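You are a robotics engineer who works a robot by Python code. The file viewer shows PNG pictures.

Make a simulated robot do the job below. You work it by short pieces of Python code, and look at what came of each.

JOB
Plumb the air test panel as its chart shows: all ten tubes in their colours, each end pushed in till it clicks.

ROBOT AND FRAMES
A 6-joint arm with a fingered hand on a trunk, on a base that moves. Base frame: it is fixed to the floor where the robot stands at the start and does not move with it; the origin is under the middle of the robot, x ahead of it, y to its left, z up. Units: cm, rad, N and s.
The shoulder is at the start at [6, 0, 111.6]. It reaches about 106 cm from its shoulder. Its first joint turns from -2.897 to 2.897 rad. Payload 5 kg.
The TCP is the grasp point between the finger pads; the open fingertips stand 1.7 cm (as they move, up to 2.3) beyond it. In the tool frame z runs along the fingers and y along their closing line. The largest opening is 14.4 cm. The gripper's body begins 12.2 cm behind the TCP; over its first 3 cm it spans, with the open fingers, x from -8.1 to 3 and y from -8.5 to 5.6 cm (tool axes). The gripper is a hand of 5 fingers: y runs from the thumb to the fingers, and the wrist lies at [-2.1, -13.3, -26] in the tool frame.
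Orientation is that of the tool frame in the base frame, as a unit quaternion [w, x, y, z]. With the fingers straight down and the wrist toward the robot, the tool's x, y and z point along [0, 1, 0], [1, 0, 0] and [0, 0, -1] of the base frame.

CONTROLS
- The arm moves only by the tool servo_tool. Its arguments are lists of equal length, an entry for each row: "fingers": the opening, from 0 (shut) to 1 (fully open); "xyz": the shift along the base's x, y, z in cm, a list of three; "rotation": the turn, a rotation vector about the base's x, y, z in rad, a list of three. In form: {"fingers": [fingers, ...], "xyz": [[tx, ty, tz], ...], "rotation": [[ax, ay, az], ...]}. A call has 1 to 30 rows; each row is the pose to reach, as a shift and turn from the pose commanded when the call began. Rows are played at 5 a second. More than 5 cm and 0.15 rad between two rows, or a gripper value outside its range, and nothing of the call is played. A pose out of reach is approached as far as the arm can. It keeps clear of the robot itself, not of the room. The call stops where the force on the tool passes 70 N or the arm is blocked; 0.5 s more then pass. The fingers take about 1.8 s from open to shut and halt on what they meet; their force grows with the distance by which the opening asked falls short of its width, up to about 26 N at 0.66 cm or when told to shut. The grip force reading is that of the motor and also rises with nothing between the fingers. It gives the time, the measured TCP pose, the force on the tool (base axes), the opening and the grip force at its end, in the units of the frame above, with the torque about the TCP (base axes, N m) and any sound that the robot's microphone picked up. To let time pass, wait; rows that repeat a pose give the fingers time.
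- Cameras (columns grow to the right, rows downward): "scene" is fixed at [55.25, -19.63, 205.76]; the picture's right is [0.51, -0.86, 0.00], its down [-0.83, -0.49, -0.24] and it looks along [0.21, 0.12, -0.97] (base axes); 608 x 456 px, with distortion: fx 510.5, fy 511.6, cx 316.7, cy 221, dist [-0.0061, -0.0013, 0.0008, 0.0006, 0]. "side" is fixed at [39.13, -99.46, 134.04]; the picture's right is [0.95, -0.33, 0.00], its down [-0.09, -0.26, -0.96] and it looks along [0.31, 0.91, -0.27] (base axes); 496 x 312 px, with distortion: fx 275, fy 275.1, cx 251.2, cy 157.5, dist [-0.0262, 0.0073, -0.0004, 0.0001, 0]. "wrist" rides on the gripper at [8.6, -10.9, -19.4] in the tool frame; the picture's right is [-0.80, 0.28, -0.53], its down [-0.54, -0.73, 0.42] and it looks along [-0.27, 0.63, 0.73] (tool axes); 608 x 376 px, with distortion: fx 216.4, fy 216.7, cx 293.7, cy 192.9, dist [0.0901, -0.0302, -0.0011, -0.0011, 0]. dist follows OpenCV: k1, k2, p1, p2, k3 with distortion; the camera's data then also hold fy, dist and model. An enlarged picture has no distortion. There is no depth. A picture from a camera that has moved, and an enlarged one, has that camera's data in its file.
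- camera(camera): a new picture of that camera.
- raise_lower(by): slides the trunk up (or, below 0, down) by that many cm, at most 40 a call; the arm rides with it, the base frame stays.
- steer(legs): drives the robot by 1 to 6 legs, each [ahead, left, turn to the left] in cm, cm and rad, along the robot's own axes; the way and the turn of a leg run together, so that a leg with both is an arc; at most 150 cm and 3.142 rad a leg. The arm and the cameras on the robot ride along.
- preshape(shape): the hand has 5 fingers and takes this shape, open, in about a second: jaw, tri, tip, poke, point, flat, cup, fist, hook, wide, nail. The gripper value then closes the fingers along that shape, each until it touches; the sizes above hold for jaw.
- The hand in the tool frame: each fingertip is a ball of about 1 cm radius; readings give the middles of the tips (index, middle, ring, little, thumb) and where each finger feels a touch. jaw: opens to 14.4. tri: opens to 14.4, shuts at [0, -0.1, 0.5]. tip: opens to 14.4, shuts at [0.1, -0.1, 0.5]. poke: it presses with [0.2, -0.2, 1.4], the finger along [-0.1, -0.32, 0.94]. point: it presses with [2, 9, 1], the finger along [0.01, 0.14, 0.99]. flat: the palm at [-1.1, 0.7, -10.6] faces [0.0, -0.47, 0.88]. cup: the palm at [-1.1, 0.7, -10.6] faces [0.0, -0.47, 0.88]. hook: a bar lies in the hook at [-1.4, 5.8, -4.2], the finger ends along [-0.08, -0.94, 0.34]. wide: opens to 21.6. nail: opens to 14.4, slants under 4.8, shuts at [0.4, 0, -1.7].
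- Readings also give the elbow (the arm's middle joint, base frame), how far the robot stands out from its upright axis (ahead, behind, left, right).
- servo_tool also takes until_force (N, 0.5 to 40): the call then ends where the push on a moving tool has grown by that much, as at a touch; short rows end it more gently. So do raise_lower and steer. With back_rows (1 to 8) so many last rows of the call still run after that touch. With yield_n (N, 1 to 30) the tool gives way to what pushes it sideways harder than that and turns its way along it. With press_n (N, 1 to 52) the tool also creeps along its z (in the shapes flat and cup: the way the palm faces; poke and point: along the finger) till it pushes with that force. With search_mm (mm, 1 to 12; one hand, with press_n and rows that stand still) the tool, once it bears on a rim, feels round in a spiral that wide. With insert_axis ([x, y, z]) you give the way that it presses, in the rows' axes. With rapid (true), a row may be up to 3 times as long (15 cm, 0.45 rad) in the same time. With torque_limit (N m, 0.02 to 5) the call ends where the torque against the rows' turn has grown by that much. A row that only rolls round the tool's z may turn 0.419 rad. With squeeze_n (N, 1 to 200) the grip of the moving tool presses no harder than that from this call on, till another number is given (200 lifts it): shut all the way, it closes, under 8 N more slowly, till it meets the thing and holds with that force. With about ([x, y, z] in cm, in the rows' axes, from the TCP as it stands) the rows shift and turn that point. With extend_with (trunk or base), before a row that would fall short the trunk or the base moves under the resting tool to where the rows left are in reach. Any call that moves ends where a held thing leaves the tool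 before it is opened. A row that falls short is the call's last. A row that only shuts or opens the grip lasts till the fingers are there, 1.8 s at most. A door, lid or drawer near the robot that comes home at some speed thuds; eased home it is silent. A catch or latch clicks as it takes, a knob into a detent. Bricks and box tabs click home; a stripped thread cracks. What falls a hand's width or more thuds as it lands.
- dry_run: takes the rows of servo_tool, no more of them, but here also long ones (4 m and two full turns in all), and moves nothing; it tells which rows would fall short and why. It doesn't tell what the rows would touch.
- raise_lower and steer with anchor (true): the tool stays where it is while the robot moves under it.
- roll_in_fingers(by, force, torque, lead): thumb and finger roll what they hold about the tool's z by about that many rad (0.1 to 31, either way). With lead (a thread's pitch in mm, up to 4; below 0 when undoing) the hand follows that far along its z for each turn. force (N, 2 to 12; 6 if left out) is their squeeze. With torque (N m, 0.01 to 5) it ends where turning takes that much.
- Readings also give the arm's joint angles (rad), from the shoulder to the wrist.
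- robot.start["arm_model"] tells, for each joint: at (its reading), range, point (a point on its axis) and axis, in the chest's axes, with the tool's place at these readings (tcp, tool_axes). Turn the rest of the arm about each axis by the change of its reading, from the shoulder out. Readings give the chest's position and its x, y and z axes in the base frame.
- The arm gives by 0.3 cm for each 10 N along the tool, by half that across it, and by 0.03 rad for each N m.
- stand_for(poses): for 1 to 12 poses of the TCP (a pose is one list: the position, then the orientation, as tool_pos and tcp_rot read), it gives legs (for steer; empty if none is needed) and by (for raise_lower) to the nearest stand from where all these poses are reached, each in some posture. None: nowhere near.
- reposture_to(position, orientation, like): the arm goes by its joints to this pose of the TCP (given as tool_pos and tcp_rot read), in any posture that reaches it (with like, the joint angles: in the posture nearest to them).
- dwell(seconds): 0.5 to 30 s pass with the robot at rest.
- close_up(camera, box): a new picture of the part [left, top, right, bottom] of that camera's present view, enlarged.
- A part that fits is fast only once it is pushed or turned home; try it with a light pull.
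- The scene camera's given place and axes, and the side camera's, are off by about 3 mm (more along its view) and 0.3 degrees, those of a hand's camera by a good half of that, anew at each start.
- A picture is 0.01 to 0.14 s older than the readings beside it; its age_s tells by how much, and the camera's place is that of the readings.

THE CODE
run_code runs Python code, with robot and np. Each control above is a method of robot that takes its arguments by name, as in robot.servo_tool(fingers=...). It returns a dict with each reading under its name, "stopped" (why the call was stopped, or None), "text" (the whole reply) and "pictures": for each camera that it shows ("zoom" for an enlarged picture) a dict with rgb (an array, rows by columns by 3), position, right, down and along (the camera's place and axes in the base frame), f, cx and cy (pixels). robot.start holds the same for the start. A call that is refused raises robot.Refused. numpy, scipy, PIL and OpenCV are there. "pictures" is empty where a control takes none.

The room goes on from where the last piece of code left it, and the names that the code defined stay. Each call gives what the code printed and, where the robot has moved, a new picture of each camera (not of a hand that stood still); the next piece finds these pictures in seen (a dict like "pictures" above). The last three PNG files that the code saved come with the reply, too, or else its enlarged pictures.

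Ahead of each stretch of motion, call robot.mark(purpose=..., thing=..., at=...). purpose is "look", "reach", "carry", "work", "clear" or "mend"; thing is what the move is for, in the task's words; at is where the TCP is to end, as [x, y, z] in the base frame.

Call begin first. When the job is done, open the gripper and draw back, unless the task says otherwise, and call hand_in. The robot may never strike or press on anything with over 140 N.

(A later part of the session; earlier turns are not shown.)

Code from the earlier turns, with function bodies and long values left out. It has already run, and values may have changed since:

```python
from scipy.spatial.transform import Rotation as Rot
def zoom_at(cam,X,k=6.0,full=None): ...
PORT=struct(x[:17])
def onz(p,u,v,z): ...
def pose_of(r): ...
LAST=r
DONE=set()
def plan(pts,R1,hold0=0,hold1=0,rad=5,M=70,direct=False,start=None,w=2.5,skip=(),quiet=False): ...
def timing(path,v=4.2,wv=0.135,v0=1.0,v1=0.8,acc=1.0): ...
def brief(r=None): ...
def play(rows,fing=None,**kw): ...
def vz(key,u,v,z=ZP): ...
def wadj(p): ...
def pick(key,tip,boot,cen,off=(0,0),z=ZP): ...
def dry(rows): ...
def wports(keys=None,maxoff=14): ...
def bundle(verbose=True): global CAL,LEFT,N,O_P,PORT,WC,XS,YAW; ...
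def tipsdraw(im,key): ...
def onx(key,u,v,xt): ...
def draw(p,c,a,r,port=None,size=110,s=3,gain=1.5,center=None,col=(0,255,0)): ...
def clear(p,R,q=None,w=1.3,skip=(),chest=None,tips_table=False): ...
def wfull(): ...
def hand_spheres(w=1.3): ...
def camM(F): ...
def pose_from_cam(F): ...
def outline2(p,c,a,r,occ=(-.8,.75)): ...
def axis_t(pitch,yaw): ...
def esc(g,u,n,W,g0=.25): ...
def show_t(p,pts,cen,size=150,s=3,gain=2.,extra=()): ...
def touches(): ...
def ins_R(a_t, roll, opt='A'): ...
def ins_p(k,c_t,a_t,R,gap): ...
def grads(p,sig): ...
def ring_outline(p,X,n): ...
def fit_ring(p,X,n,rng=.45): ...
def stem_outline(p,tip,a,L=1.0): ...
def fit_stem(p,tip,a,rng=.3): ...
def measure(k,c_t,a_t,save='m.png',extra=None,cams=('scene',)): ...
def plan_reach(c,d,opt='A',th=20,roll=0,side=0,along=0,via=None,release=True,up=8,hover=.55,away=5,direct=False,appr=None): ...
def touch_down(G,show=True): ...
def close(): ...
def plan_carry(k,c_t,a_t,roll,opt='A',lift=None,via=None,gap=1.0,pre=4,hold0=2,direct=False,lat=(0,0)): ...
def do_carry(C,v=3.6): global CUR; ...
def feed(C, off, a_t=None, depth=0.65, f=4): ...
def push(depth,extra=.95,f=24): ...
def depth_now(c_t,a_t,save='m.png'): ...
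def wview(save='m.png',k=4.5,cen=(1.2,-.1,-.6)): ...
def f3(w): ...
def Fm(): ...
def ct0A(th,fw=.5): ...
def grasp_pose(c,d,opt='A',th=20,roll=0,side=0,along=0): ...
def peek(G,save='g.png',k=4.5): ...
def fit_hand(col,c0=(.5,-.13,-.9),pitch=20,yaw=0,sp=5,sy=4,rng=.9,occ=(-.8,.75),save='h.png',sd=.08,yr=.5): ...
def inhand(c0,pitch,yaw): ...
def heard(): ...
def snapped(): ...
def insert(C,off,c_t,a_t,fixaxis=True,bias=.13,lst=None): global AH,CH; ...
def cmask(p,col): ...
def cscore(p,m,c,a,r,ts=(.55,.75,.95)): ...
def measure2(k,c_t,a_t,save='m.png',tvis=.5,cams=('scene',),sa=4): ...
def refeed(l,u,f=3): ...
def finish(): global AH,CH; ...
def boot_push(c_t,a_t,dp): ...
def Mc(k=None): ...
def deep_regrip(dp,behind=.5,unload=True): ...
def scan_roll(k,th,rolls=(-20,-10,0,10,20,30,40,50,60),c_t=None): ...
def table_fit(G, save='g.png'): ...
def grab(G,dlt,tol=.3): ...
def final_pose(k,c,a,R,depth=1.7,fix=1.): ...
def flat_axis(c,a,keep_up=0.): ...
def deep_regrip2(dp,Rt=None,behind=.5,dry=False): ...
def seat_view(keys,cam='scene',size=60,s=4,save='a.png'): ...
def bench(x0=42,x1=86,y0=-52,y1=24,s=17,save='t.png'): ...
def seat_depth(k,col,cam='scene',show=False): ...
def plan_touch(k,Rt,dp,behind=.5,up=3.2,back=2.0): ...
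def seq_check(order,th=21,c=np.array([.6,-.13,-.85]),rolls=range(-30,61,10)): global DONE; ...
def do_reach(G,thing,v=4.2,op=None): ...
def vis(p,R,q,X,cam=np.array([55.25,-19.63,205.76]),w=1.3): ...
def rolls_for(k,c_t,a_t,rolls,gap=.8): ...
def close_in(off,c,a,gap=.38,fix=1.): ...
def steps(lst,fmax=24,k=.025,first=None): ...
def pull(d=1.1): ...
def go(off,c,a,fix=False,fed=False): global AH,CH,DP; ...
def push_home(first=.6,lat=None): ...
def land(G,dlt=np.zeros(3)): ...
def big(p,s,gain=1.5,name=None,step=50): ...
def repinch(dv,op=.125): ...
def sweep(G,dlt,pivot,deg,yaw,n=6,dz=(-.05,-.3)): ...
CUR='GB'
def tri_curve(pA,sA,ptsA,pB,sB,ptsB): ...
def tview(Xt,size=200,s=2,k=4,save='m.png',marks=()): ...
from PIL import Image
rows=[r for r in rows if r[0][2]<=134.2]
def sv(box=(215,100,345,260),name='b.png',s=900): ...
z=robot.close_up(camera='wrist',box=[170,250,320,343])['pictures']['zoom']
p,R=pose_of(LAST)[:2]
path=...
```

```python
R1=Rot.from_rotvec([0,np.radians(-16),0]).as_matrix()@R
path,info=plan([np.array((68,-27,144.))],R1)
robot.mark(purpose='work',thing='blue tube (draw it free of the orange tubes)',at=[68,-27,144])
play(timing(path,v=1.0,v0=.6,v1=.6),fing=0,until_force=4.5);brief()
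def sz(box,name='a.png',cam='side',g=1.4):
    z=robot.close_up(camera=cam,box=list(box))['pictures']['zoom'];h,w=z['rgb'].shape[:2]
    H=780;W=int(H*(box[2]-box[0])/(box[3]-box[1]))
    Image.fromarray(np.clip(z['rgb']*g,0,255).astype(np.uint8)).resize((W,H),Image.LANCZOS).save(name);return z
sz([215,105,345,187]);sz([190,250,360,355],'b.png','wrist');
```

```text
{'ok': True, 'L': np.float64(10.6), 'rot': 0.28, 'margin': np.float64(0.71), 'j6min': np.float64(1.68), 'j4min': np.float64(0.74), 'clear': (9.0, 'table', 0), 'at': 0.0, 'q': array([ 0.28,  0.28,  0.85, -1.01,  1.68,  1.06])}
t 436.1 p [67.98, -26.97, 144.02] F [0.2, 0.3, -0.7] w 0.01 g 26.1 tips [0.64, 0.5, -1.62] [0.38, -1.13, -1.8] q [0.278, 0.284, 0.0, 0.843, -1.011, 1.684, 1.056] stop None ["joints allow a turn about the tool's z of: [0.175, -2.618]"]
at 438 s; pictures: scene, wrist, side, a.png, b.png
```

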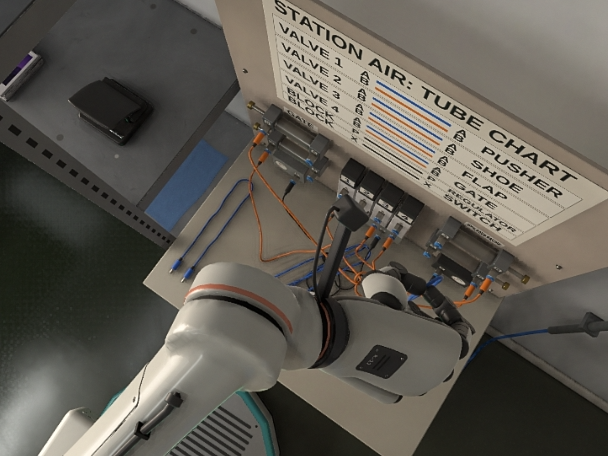

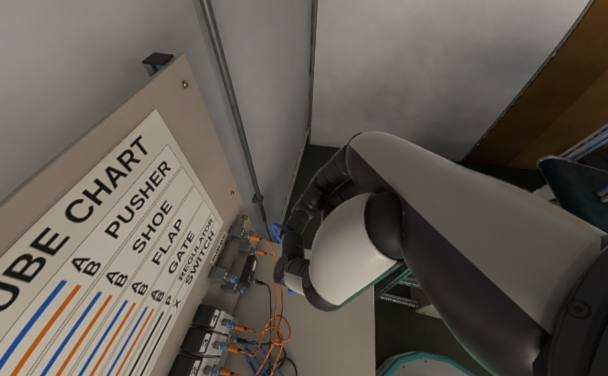

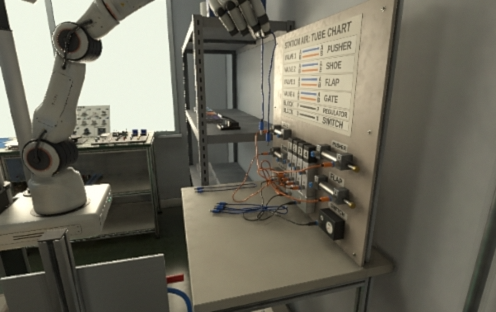

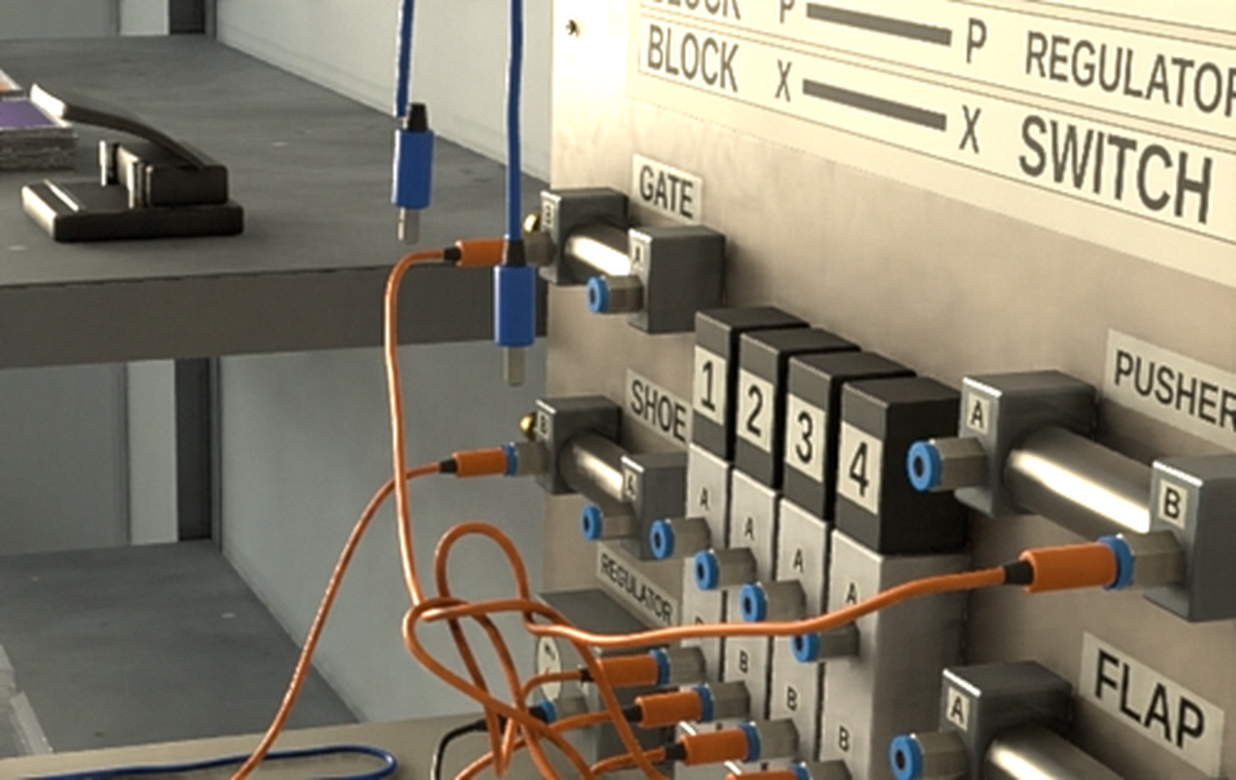

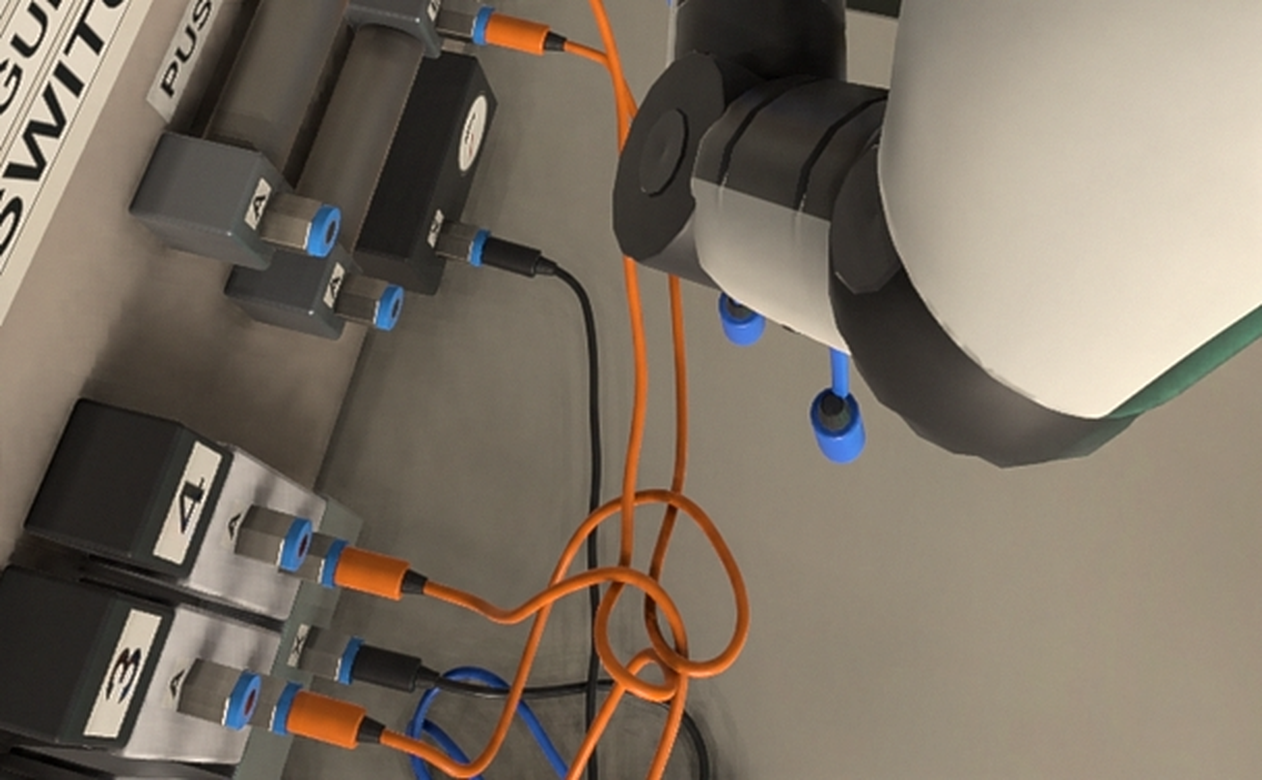

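```python
S=seen['scene']
for u,v in [(143.5,284),(383,456),(412,456),(500,303),(250,362)]:
    print(u,v,onz(S,u,v,85.92))
bench(40,86,-56,24,13)
```

```text
143.5 284 [47.323 22.979 85.92 ]
383 456 [ 43.297 -43.41   85.92 ]
412 456 [ 46.501 -48.831  85.92 ]
500 303 [ 85.968 -51.022  85.92 ]
250 362 [45.189 -8.03  85.92 ]
at 440 s; pictures: t.png
```

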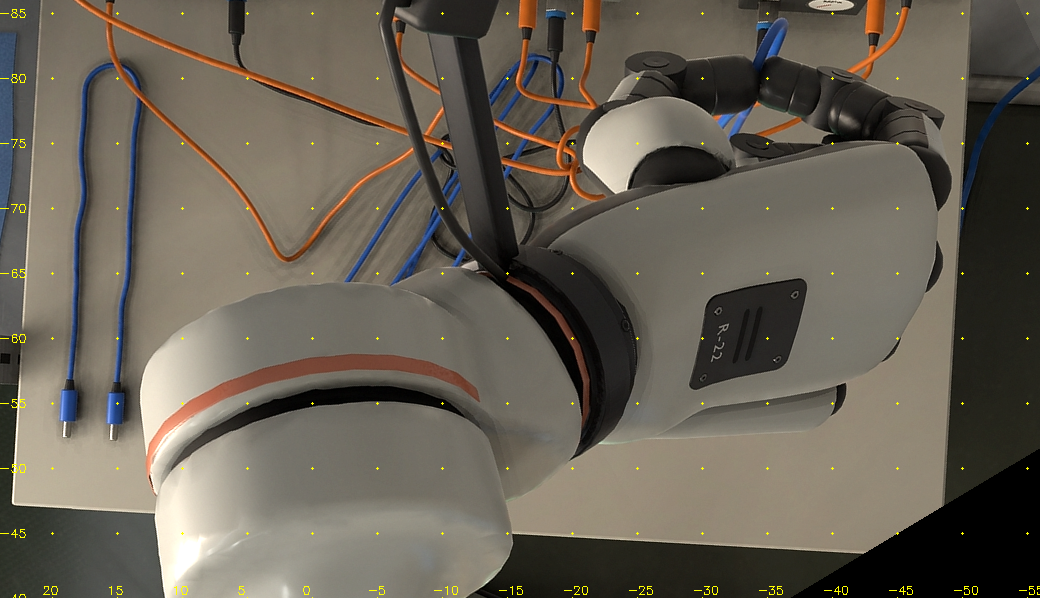

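```python
pg,Rg=grasp_pose(np.array([50.5,-42,86.5]),-30,'A',20,0)
print(pg,Rg)
pts=[np.array(x,float) for x in [(63,-23,138),(61.5,-20.5,120),(58.5,-26,106),(54.5,-34,95),(50.5,-42,pg[2]+1.2)]]
path,info=plan(pts,Rg,hold1=18)
rows=timing(path,v=2.6,v0=.6,v1=.5,acc=.5);print(len(rows))
```

```text
[ 50.228 -42.016  85.596] [[ 0.814 -0.5    0.296]
 [-0.47  -0.866 -0.171]
 [ 0.342  0.    -0.94 ]]
{'ok': True, 'L': np.float64(68.0), 'rot': 0.52, 'margin': np.float64(0.56), 'j6min': np.float64(0.81), 'j4min': np.float64(0.85), 'clear': (2.91, 'table', 2), 'at': 0.97, 'q': array([ 0.54,  0.5 ,  1.98, -1.41,  0.81,  2.44])}
30
at 440 s; pictures: none, as the robot has not moved
```

```python
robot.mark(purpose='carry',thing='blue tube to the free part of the bench',at=pts[-1].tolist())
rows=timing(path,v=2.2,v0=.6,v1=.5,acc=.5)
play(rows,fing=0);brief()
sz([170,190,330,290]);bench(40,86,-56,24,13)
```

```text
t 448.3 p [50.38, -42.23, 86.84] F [-0.5, 0.3, 1.6] w 0.01 g 25.4 tips [0.64, 0.5, -1.62] [0.3, -1.09, -1.9] q [0.545, 0.499, 0.0, 1.988, -1.415, 0.803, 2.44] stop None ["joints allow a turn about the tool's z of: [2.618, -0.873]"]
at 448 s; pictures: scene, wrist, side, a.png, t.png
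```

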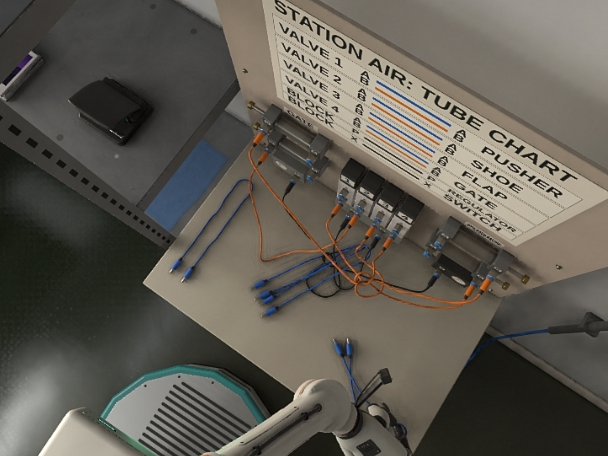

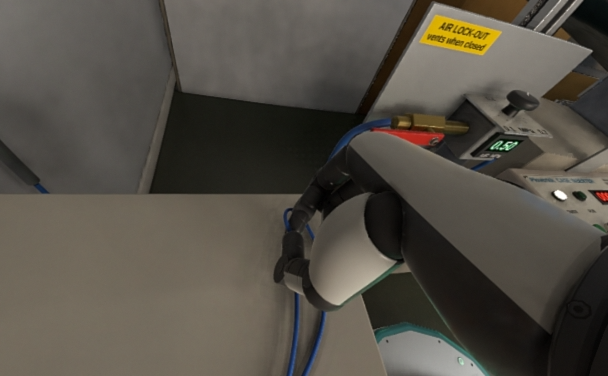

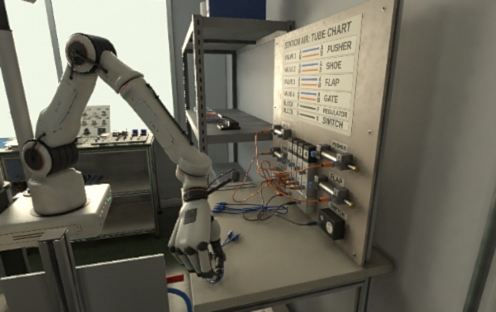

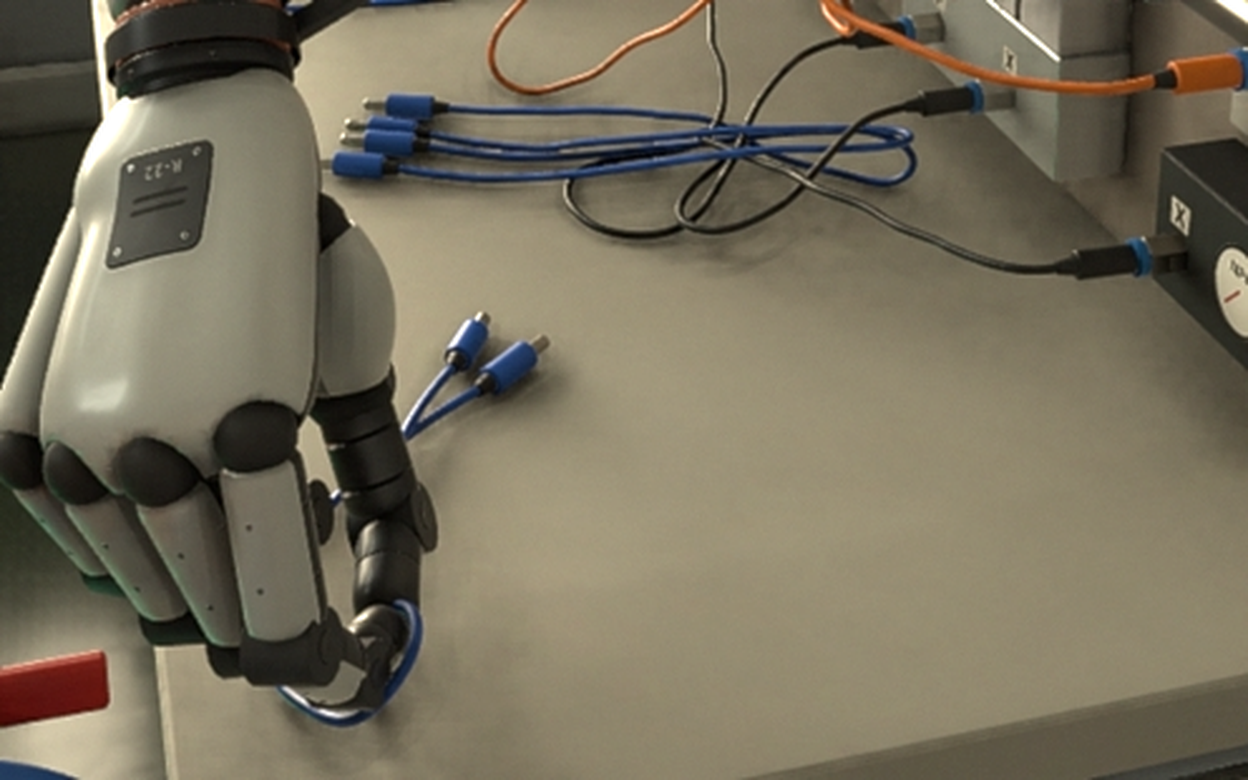

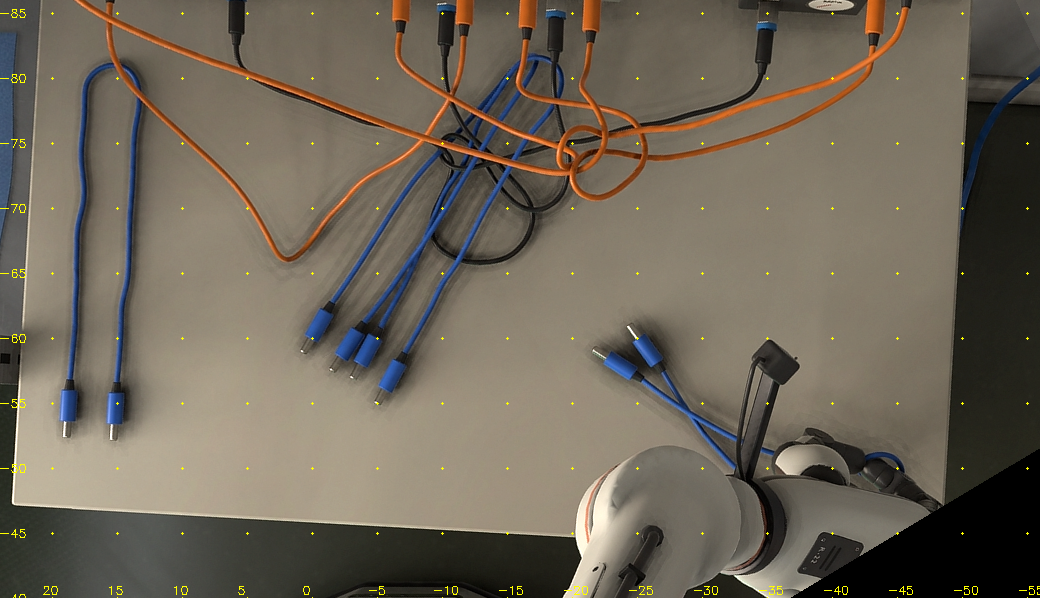

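```python
z=zoom_at('scene',np.array([75,-14,88.]),6.0);big(z,2,name='a.png') if False else None
Image.fromarray(np.clip(z['rgb']*1.5,0,255).astype(np.uint8)).resize((1216,912),Image.LANCZOS).save('a.png')
sz([235,192,300,233],'b.png');
sz([230,170,350,245],'c.png','wrist');
```

```text
at 448 s; pictures: a.png, b.png, c.png
```

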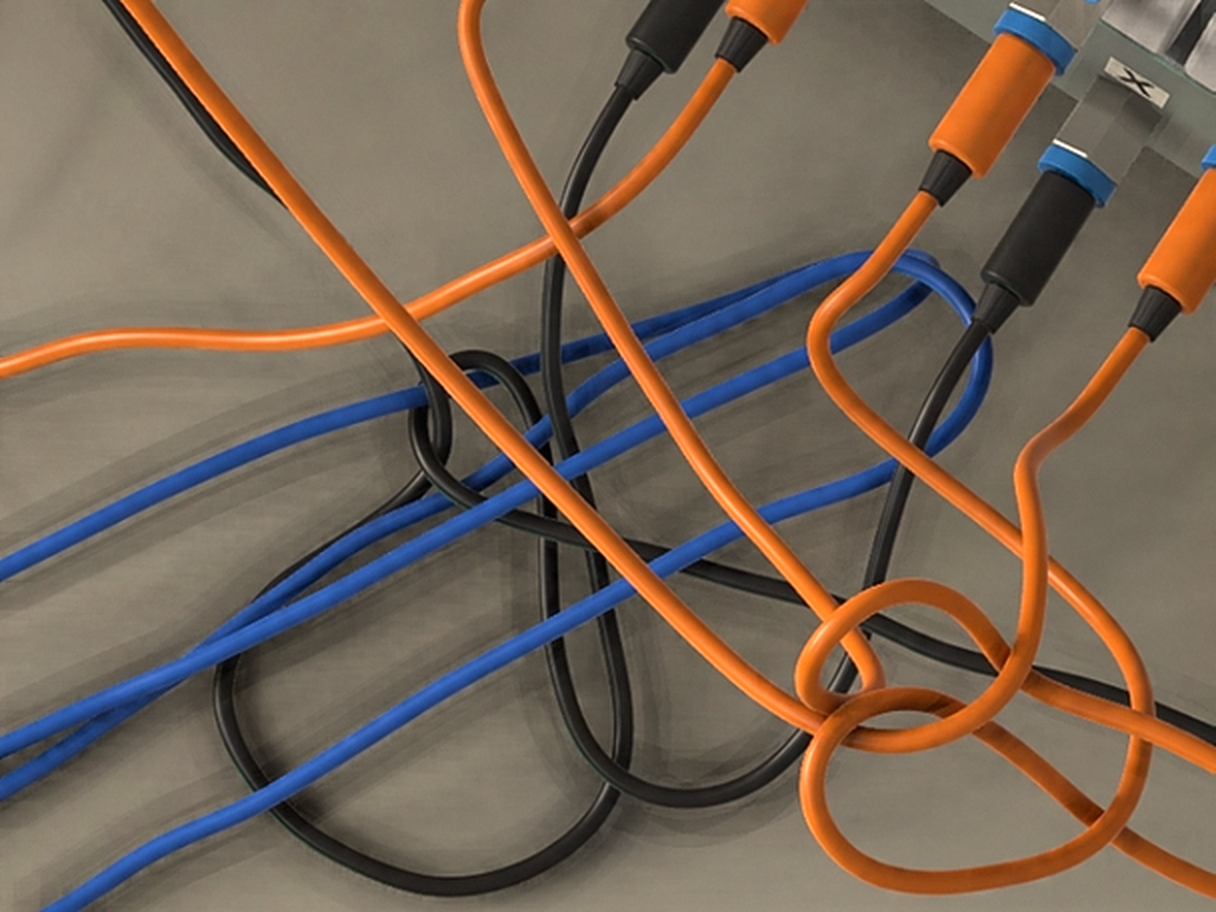

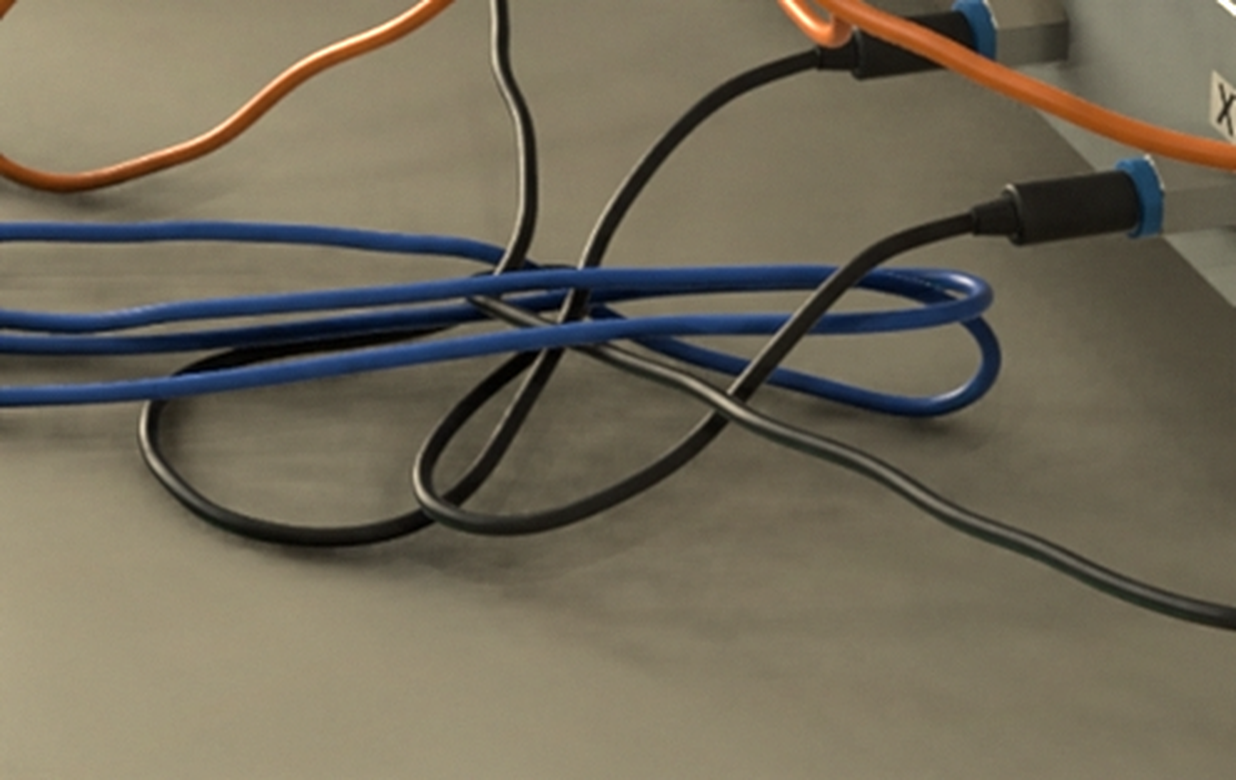

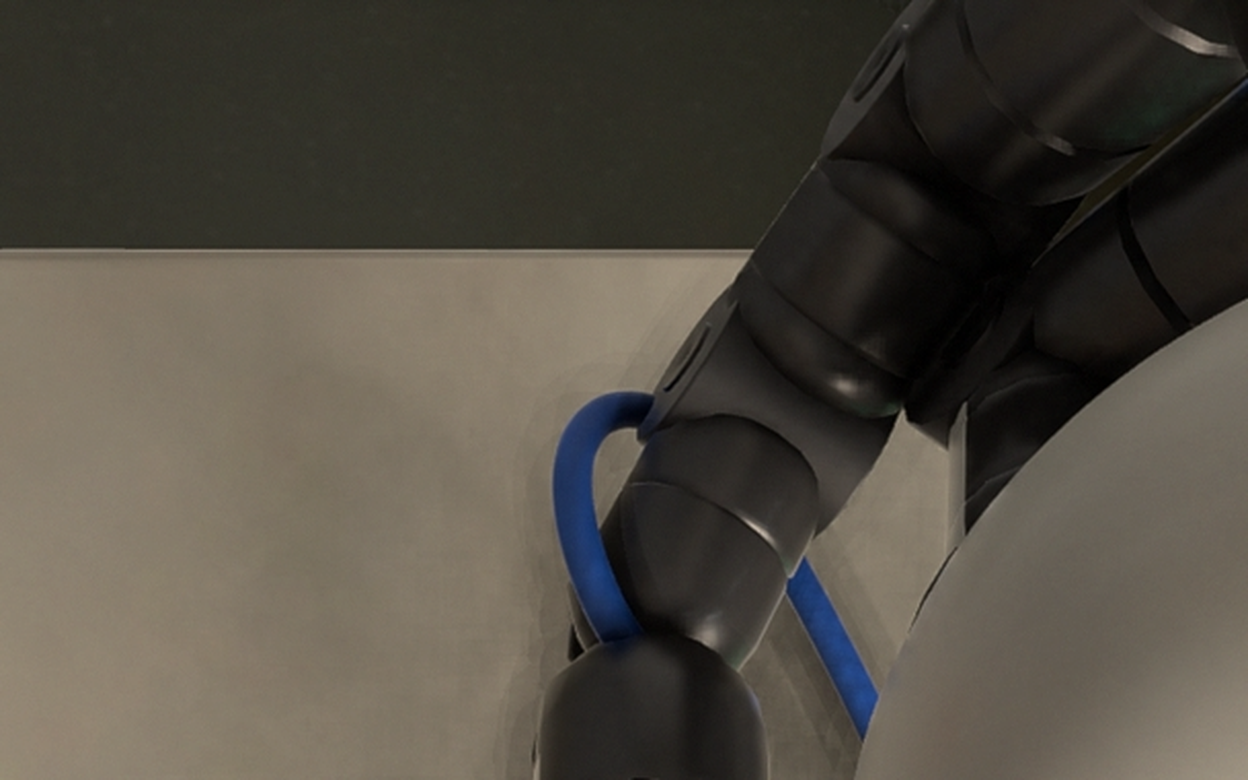

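```python
print(DONE,CUR)
for o in (['SA','2A','FA','3A','4A','GA','1A','PA'],['FA','SA','2A','3A','GA','4A','1A','PA'],['SA','1A','2A','3A','FA','4A','GA','PA']):
    print(o);seq_check(o)
print(DONE)
for k in PORT: print(k,PORT[k])
```

```text
{'FB', '3B', 'RP', 'PB', 'GB', 'X', 'SX', 'SB', '2B', '1B', '4B', 'P'} GB
['SA', '2A', 'FA', '3A', '4A', 'GA', '1A', 'PA']
SA -30:-0.7post -20:-0.1GB -10:0.8GB 0:2.11A 10:1.31A 20:0.51A 30:0.31A 40:0.81A 50:0.71B 60:-0.21B
2A -30:0.11A -20:0.11A -10:0.41A 0:-0.13A 10:-0.53A 20:-0.73A 30:-0.43A 40:0.13A 50:0.73A 60:0.63B
FA -30:0.84A -20:1.14A -10:1.44A 0:1.74A 10:2.4cyl-110 20:2.2PA 30:1.5PA 40:1.1PB 50:0.5FB 60:--
3A -30:-1.22A -20:-1.12A -10:-0.52A 0:-0.14A 10:-0.54A 20:-0.74A 30:-0.44A 40:0.14A 50:0.74A 60:0.64B
4A -30:-1.23A -20:-1.13A -10:-0.53A 0:0.13A 10:0.83A 20:1.2FA 30:0.4FA 40:-0.5FA 50:-1.2FA 60:-1.0FA
GA -30:-0.8post -20:1.2post -10:2.4cyl1112 0:2.4cyl1112 10:2.4cyl1112 20:2.4valves 30:2.4cyl1112 40:2.4cyl1112 50:2.4cyl1112 60:2.4cyl1112
1A -30:-0.2GA -20:-1.6GA -10:-1.2GA 0:-0.6GA 10:-1.32A 20:-1.82A 30:-1.12A 40:-1.12A 50:-1.43A 60:-0.93A
PA -30:2.4cyl-111 -20:2.4cyl-111 -10:2.4cyl-111 0:2.4cyl-111 10:2.4cyl-111 20:2.4cyl-111 30:2.0PB 40:1.4PB! 50:-- 60:--
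['FA', 'SA', '2A', '3A', 'GA', '4A', '1A', 'PA']
FA -30:0.84A -20:1.14A -10:1.44A 0:1.74A 10:2.4cyl-110 20:2.2PA 30:1.5PA 40:1.1PB 50:0.5FB 60:--
SA -30:-0.7post -20:-0.1GB -10:0.8GB 0:2.11A 10:1.31A 20:0.51A 30:0.31A 40:0.81A 50:0.71B 60:-0.21B
2A -30:0.11A -20:0.11A -10:0.41A 0:-0.13A 10:-0.53A 20:-0.73A 30:-0.43A 40:0.13A 50:0.73A 60:0.63B
3A -30:-1.22A -20:-1.12A -10:-0.52A 0:-0.14A 10:-0.54A 20:-0.74A 30:-0.44A 40:0.14A 50:0.74A 60:0.64B
GA -30:-0.8post -20:1.2post -10:2.4cyl1112 0:2.4cyl1112 10:2.4cyl1112 20:2.4valves 30:2.4cyl1112 40:2.4cyl1112 50:2.4cyl1112 60:2.4cyl1112
4A -30:-1.23A -20:-1.13A -10:-0.53A 0:0.13A 10:0.83A 20:1.2FA 30:0.4FA 40:-0.5FA 50:-1.2FA 60:-1.0FA
1A -30:-0.2GA -20:-1.6GA -10:-1.2GA 0:-0.6GA 10:-1.32A 20:-1.82A 30:-1.12A 40:-1.12A 50:-1.43A 60:-0.93A
PA -30:2.4cyl-111 -20:2.4cyl-111 -10:2.4cyl-111 0:2.4cyl-111 10:2.4cyl-111 20:2.4cyl-111 30:2.0PB 40:1.4PB! 50:-- 60:--
['SA', '1A', '2A', '3A', 'FA', '4A', 'GA', 'PA']
SA -30:-0.7post -20:-0.1GB -10:0.8GB 0:2.11A 10:1.31A 20:0.51A 30:0.31A 40:0.81A 50:0.71B 60:-0.21B
1A -30:0.5cyl1112 -20:1.22A -10:0.62A 0:-0.12A 10:-0.52A 20:-0.72A 30:-0.42A 40:0.12A 50:0.72A 60:0.62B
2A -30:-1.21A -20:-1.11A -10:-0.51A 0:-0.13A 10:-0.53A 20:-0.73A 30:-0.43A 40:0.13A 50:0.73A 60:0.63B
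3A -30:-1.22A -20:-1.12A -10:-0.52A 0:-0.14A 10:-0.54A 20:-0.74A 30:-0.44A 40:0.14A 50:0.74A 60:0.64B
FA -30:0.84A -20:1.14A -10:1.44A 0:1.74A 10:2.4cyl-110 20:2.2PA 30:1.5PA 40:1.1PB 50:0.5FB 60:--
4A -30:-1.23A -20:-1.13A -10:-0.53A 0:0.13A 10:0.83A 20:1.2FA 30:0.4FA 40:-0.5FA 50:-1.2FA 60:-1.0FA
GA -30:-0.8post -20:1.2post -10:2.4cyl1112 0:2.4cyl1112 10:2.4cyl1112 20:2.4valves 30:2.4cyl1112 40:2.4cyl1112 50:2.4cyl1112 60:2.4cyl1112
PA -30:2.4cyl-111 -20:2.4cyl-111 -10:2.4cyl-111 0:2.4cyl-111 10:2.4cyl-111 20:2.4cyl-111 30:2.0PB 40:1.4PB! 50:-- 60:--
{'GB', 'FB', 'X', 'SX', '3B', 'SB', 'RP', '2B', '1B', '4B', 'P', 'PB'}
1A [ 83.817  -8.254 104.098]
1B [83.817 -8.254 98.598]
2A [ 83.568 -12.647 104.098]
2B [ 83.568 -12.647  98.598]
3A [ 83.318 -17.039 104.098]
3B [ 83.318 -17.039  98.598]
4A [ 83.069 -21.432 104.098]
4B [ 83.069 -21.432  98.598]
P [ 83.669 -10.849  91.903]
X [ 83.216 -18.837  91.903]
GA [ 84.264  -0.366 112.6  ]
GB [ 84.887  10.616 112.6  ]
SA [ 84.264  -0.366 102.6  ]
SB [ 84.887  10.616 102.6  ]
PA [ 82.622 -29.32  112.6  ]
PB [ 81.999 -40.302 112.6  ]
FA [ 82.622 -29.32  102.6  ]
FB [ 81.999 -40.302 102.6  ]
RP [84.547  4.626 91.903]
SX [ 82.339 -34.312  91.903]
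at 448 s; pictures: none, as the robot has not moved
```

```python
for o in (['SA','2A','1A','PA','FA','3A','4A','GA'],['1A','PA','SA','2A','3A','4A','FA','GA'],['FA','4A','3A']):
    print(o);seq_check(o,rolls=range(-30,61,5))
```

```text
['SA', '2A', '1A', 'PA', 'FA', '3A', '4A', 'GA']
SA -30:-0.7post -25:-0.1GB -20:-0.1GB -15:0.2GB -10:0.8GB -5:1.6GB 0:2.11A 5:1.81A 10:1.31A 15:0.91A 20:0.51A 25:0.31A 30:0.31A 35:0.51A 40:0.81A 45:1.11A 50:0.71B 55:0.21B 60:-0.21B
2A -30:0.11A -25:0.11A -20:0.11A -15:0.21A -10:0.41A -5:0.23A 0:-0.13A 5:-0.33A 10:-0.53A 15:-0.63A 20:-0.73A 25:-0.63A 30:-0.43A 35:-0.23A 40:0.13A 45:0.43A 50:0.73A 55:1.04A 60:0.63B
1A -30:0.5cyl1112 -25:0.9SA -20:0.92A -15:0.62A -10:0.22A -5:-0.22A 0:-0.52A 5:-0.92A 10:-1.32A 15:-1.72A 20:-1.82A 25:-1.52A 30:-1.12A 35:-0.92A 40:-1.12A 45:-1.12A 50:-1.02A 55:-0.72A 60:-0.42A
PA -30:2.4cyl-111 -25:2.4cyl-111 -20:2.4cyl-111 -15:2.4cyl-111 -10:2.4cyl-111 -5:2.4cyl-111 0:2.4cyl-111 5:2.4cyl-111 10:2.4cyl-111 15:2.4cyl-111 20:2.4cyl-111 25:2.4PB 30:2.0PB 35:1.8PB! 40:1.4PB! 45:-- 50:-- 55:-- 60:--
FA -30:-0.9PA -25:-1.7PA -20:-1.6PA -15:-0.8PA -10:-0.5PA -5:-0.9PA 0:-1.0PA 5:-0.8PA 10:-0.3PA 15:-0.0PA 20:-0.5PA 25:-0.8PA 30:-0.8PA 35:-1.6PA 40:-2.2PA 45:-1.6PA 50:-0.8PA 55:0.1PA! 60:--
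3A -30:-1.22A -25:-1.22A -20:-1.12A -15:-0.82A -10:-0.52A -5:-0.22A 0:-0.14A 5:-0.34A 10:-0.54A 15:-0.64A 20:-0.74A 25:-0.64A 30:-0.44A 35:-0.24A 40:0.14A 45:0.44A 50:0.74A 55:0.9PA 60:0.64B
4A -30:-1.23A -25:-1.23A -20:-1.13A -15:-0.83A -10:-0.53A -5:-0.23A 0:0.13A 5:0.53A 10:0.1PA 15:-0.6PA 20:-0.9PA 25:-0.6PA 30:-0.3PA 35:-0.9PA 40:-1.2PA 45:-1.1PA 50:-1.2FA 55:-0.9FA 60:-1.0FA
GA -30:-0.8post -25:0.1post -20:1.2post -15:2.4cyl1112 -10:2.4cyl1112 -5:2.4cyl1112 0:2.4cyl1112 5:2.4cyl1112 10:2.4cyl1112 15:2.4valves 20:2.4valves 25:2.4cyl1112 30:2.4cyl1112 35:2.4cyl1112 40:2.4cyl1112 45:2.4cyl1112 50:2.4cyl1112 55:2.4cyl1112 60:2.4cyl1112
['1A', 'PA', 'SA', '2A', '3A', '4A', 'FA', 'GA']
1A -30:0.5cyl1112 -25:1.52A -20:1.22A -15:0.92A -10:0.62A -5:0.22A 0:-0.12A 5:-0.32A 10:-0.52A 15:-0.62A 20:-0.72A 25:-0.62A 30:-0.42A 35:-0.22A 40:0.12A 45:0.42A 50:0.72A 55:1.03A 60:0.62B
PA -30:2.4cyl-111 -25:2.4cyl-111 -20:2.4cyl-111 -15:2.4cyl-111 -10:2.4cyl-111 -5:2.4cyl-111 0:2.4cyl-111 5:2.4cyl-111 10:2.4cyl-111 15:2.4cyl-111 20:2.4cyl-111 25:2.4PB 30:2.0PB 35:1.8PB! 40:1.4PB! 45:-- 50:-- 55:-- 60:--
SA -30:-0.7post -25:-0.1GB -20:-0.1GB -15:0.2GB -10:0.8GB -5:1.51A 0:1.11A 5:0.61A 10:0.31A 15:-0.11A 20:-0.61A 25:-1.11A 30:-1.11A 35:-0.71A 40:-1.11A 45:-1.21A 50:-0.71A 55:-0.01A 60:-0.21B
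2A -30:-1.21A -25:-1.21A -20:-1.11A -15:-0.81A -10:-0.51A -5:-0.21A 0:-0.13A 5:-0.33A 10:-0.53A 15:-0.63A 20:-0.73A 25:-0.63A 30:-0.43A 35:-0.23A 40:0.13A 45:0.43A 50:0.73A 55:1.04A 60:0.63B
3A -30:-1.22A -25:-1.22A -20:-1.12A -15:-0.82A -10:-0.52A -5:-0.22A 0:-0.14A 5:-0.34A 10:-0.54A 15:-0.64A 20:-0.74A 25:-0.64A 30:-0.44A 35:-0.24A 40:0.14A 45:0.44A 50:0.74A 55:0.9PA 60:0.64B
4A -30:-1.23A -25:-1.23A -20:-1.13A -15:-0.83A -10:-0.53A -5:-0.23A 0:0.13A 5:0.53A 10:0.1PA 15:-0.6PA 20:-0.9PA 25:-0.6PA 30:-0.3PA 35:-0.9PA 40:-1.2PA 45:-1.1PA 50:-0.7PA 55:-0.1PA 60:-0.9PA
FA -30:-1.44A -25:-1.7PA -20:-1.6PA -15:-0.8PA -10:-0.5PA -5:-0.9PA 0:-1.0PA 5:-0.8PA 10:-0.3PA 15:-0.0PA 20:-0.5PA 25:-0.8PA 30:-0.8PA 35:-1.6PA 40:-2.2PA 45:-1.6PA 50:-0.8PA 55:0.1PA! 60:--
GA -30:-0.8post -25:0.1post -20:1.2post -15:2.4cyl1112 -10:2.4cyl1112 -5:2.4cyl1112 0:2.4cyl1112 5:2.4cyl1112 10:2.4cyl1112 15:2.4valves 20:2.4valves 25:2.4cyl1112 30:2.4cyl1112 35:2.4cyl1112 40:2.4cyl1112 45:2.4cyl1112 50:2.4cyl1112 55:2.4cyl1112 60:2.4cyl1112
['FA', '4A', '3A']
FA -30:0.84A -25:0.94A -20:1.14A -15:1.34A -10:1.44A -5:1.54A 0:1.74A 5:2.04A 10:2.4cyl-110 15:2.4cyl-110 20:2.2PA 25:1.9PA 30:1.5PA 35:1.2PA 40:1.1PB 45:0.8FB 50:0.5FB 55:0.1FB! 60:--
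4A -30:0.13A -25:0.13A -20:0.13A -15:0.23A -10:0.43A -5:0.63A 0:0.83A 5:1.03A 10:1.33A 15:1.63A 20:1.2FA 25:0.8FA 30:0.4FA 35:0.1FA 40:-0.5FA 45:-1.0FA 50:-1.2FA 55:-0.9FA 60:-1.0FA
3A -30:0.12A -25:0.12A -20:0.12A -15:0.22A -10:0.24A -5:-0.24A 0:-0.54A 5:-0.94A 10:-1.34A 15:-1.74A 20:-1.84A 25:-1.54A 30:-1.14A 35:-0.94A 40:-1.14A 45:-1.14A 50:-1.04A 55:-0.74A 60:-0.44A
at 448 s; pictures: none, as the robot has not moved
```

```python
import dis,io
def dd(f):
    out=[];ln=None
    for i in dis.get_instructions(f):
        if i.opname in('RESUME','CACHE','PUSH_NULL','COPY','SWAP','POP_TOP','NOP','EXTENDED_ARG'):continue
        l=i.positions.lineno
        if l!=ln: out.append('\n');ln=l
        if i.opname.startswith('LOAD'): out.append(str(i.argval))
        elif i.opname.startswith('STORE'): out.append('=>'+str(i.argval))
        elif i.opname in('BINARY_OP','COMPARE_OP'): out.append(i.argrepr)
        elif i.opname.startswith('CALL'): out.append('call%s'%i.arg)
        elif i.opname=='BINARY_SUBSCR': out.append('[]')
        else: out.append(i.opname.lower()[:10]+(str(i.arg) if i.opname.startswith('BUILD') else ''))
    print(f.__name__,' '.join(out))
for f in (sweep,land,grasp_pose,table_fit,plan_reach,plan_carry): dd(f)
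```

```text
sweep 
 pose_of LAST call1 unpack_seq =>('p', 'R') np array pivot 0 [] pivot 1 [] p 2 [] build_list3 call1 =>pv build_list0 =>rows 
 np arange 1 n 1 + call2 n / get_iter for_iter =>t 
 ('t', 't') * 3 2 t * - * 0.5 * t 0.5 * + =>s 
 pv Rot from_rotvec UP np radians ('deg', 's') * call1 * call1 apply ('p', 'dlt') min 1 3 t * call2 * + pv - call1 + UP dz 0 [] min 1 2 t * call2 * dz 1 [] dz 0 [] - max 0 s 0.55 - 0.45 / call2 * + * + =>P 
 rows append P Rot from_rotvec UP np radians ('yaw', 's') * call1 * call1 as_matrix call0 R @ build_tupl2 call1 jump_backw 
 end_for 
 robot mark reach CNAME COL []  tube end + rows -1 [] 0 [] tolist call0 ('purpose', 'thing', 'at') call3 
 play rows call1 brief call0 
 dict G call1 =>('G2', 'G') d [] yaw + G2 d =>None np r_ rows -1 [] 0 [] None 2 binary_sli G pg [] 2 [] build_tupl2 [] G2 pg =>None 0 G2 side =>None G2 return_val
land 
 pose_of LAST call1 unpack_seq =>('p', 'R') max p 2 [] G pg [] 2 [] - 0.3 call2 =>h dirv G d [] call1 np radians G get droll 0 call2 call1 * =>rv 
 dlt 0.7 * UP h * 0.25 * - dlt UP h * 0.6 * - build_list2 (0.33, 0.67, 1) get_iter t build_list0 get_iter for_iter =>('t', 'dlt') UP h 0.6 * h 0.4 * 0.45 + t * + * - list_appen jump_backw end_for =>t + =>rows 
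 note robot servo_tool FING 0 [] build_list1 5 * rows get_iter r_ build_list0 get_iter for_iter =>('r_', 'r_') tolist call0 list_appen jump_backw end_for =>r_ rv 0.6 * tolist call0 build_list1 rv tolist call0 build_list1 4 * + 2.5 ('fingers', 'xyz', 'rotation', 'until_force') call4 call1 brief call0 print plan z G pg [] 2 [] round 2 call1 call2 return_con 
 =>t reraise 
 =>r_ reraise
grasp_pose 
 ct0A th call1 build_list0 (0, 0, -0.06) list_exten + CT0 A =>None gR dirv d call1 ('opt', 'th') roll call4 =>R np cross UP dirv d call1 call2 =>lf 
 np array c 0 [] c 1 [] c 2 [] build_list3 call1 ('lf', 'side') * + dirv d call1 along * + R CT0 opt [] @ - R build_tupl2 return_val
table_fit 
 pose_of LAST call1 unpack_seq =>('p', 'R') p 2 [] G pg [] 2 [] - =>h CT0 A [] R T UP unary_nega h * @ + R T np cross UP dirv G d [] call1 call2 G get side 0 call2 unary_nega * @ + =>c0 
 fit_hand COL ('c0', 'G') th [] 0 0.5 15 h 0.3 bool(>) pop_jump_i (-0.3, 0.3) jump_forwa (-0.5, 0.4) 0.5 0.02 save 0.7 ('sp', 'sy', 'occ', 'rng', 'sd', 'save', 'yr') call11 unpack_seq =>('c', 'a') =>im 
 ('R', 'c') c0 - @ =>('dlt', 'R') c0 toolcam FULL wrist [] call1 position [] - @ =>('vd', 'vd') np linalg norm vd call1 /= =>('vd', 'dlt') ('vd', 'dlt') 2 [] * vd 2 [] / - =>dlt 
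 print offset fwd,left round dlt dirv G d [] call1 @ 2 call2 round dlt np cross UP dirv G d [] call1 call2 @ 2 call2 call3 dlt return_val
plan_reach 
 grasp_pose ('c', 'd') ('opt', 'th') ('roll', 'side') along call7 unpack_seq =>('pg', 'Rg') pose_of LAST call1 unpack_seq =>p =>R build_list0 =>pts 
 release to_bool pop_jump_i 
 R None None build_slic2 2 build_tupl2 [] unary_nega 1.0 * N 0.55 * - =>e e np linalg norm e call1 /= =>e pts p e 2.2 * + p e 2.2 * + N away * - UP 1.5 * + build_list2 += =>pts 
 via pop_jump_i pts via get_iter v build_list0 get_iter for_iter =>v np array v float call2 list_appen jump_backw end_for =>v += =>pts 
 UP up * appr pop_jump_i np array appr float call2 jump_forwa 0 + =>ap 
 pts pg ap + pg UP 2.5 * + pg UP hover * + build_list3 += =>pts 
 plan pts ('Rg', 'release') to_bool pop_jump_i 3 jump_forwa 0 4 4 2.3 release to_bool pop_jump_i CUR build_tupl1 jump_forwa () direct ('hold0', 'hold1', 'rad', 'w', 'skip', 'direct') call8 unpack_seq =>path =>info 
 print at grasp clear ('pg', 'Rg') path -1 [] 2 [] 2.3 ('w',) call4 call2 
 dict path info ('pg', 'Rg') np array c call1 ('d', 'release') ('opt', 'th') ('path', 'info', 'pg', 'Rg', 'c', 'd', 'release', 'opt', 'th') call9 return_val 
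 =>v reraise
plan_carry 
 ins_R ('a_t', 'roll') opt call3 =>Ri ins_p ('k', 'c_t') ('a_t', 'Ri') gap call5 =>pi_ pose_of LAST call1 unpack_seq =>('p', 'R') 
 ('p', 'lift') pop_jump_i UP 5 * jump_forwa np array lift float call2 + build_list1 via pop_jump_i via get_iter v build_list0 get_iter for_iter =>v np array v float call2 list_appen jump_backw end_for =>v jump_forwa build_list0 + pi_ N pre * - LEFT lat 0 [] * + UP lat 1 [] * + pi_ build_list2 + =>pts 
 plan pts ('Ri', 'hold0') 2.5 4 1.3 direct ('hold0', 'hold1', 'rad', 'w', 'direct') call7 unpack_seq =>path =>info 
 ins_p ('k', 'c_t') ('a_t', 'Ri') -1.7 call5 =>ps print seated clear ps Ri path -1 [] 2 [] 1.3 k build_tupl1 ('w', 'skip') call5 call2 
 dict path info ('k', 'Ri') ps ('roll', 'opt') ('path', 'info', 'k', 'Ri', 'ps', 'roll', 'opt') call7 return_val 
 =>v reraise
at 448 s; pictures: none, as the robot has not moved
```

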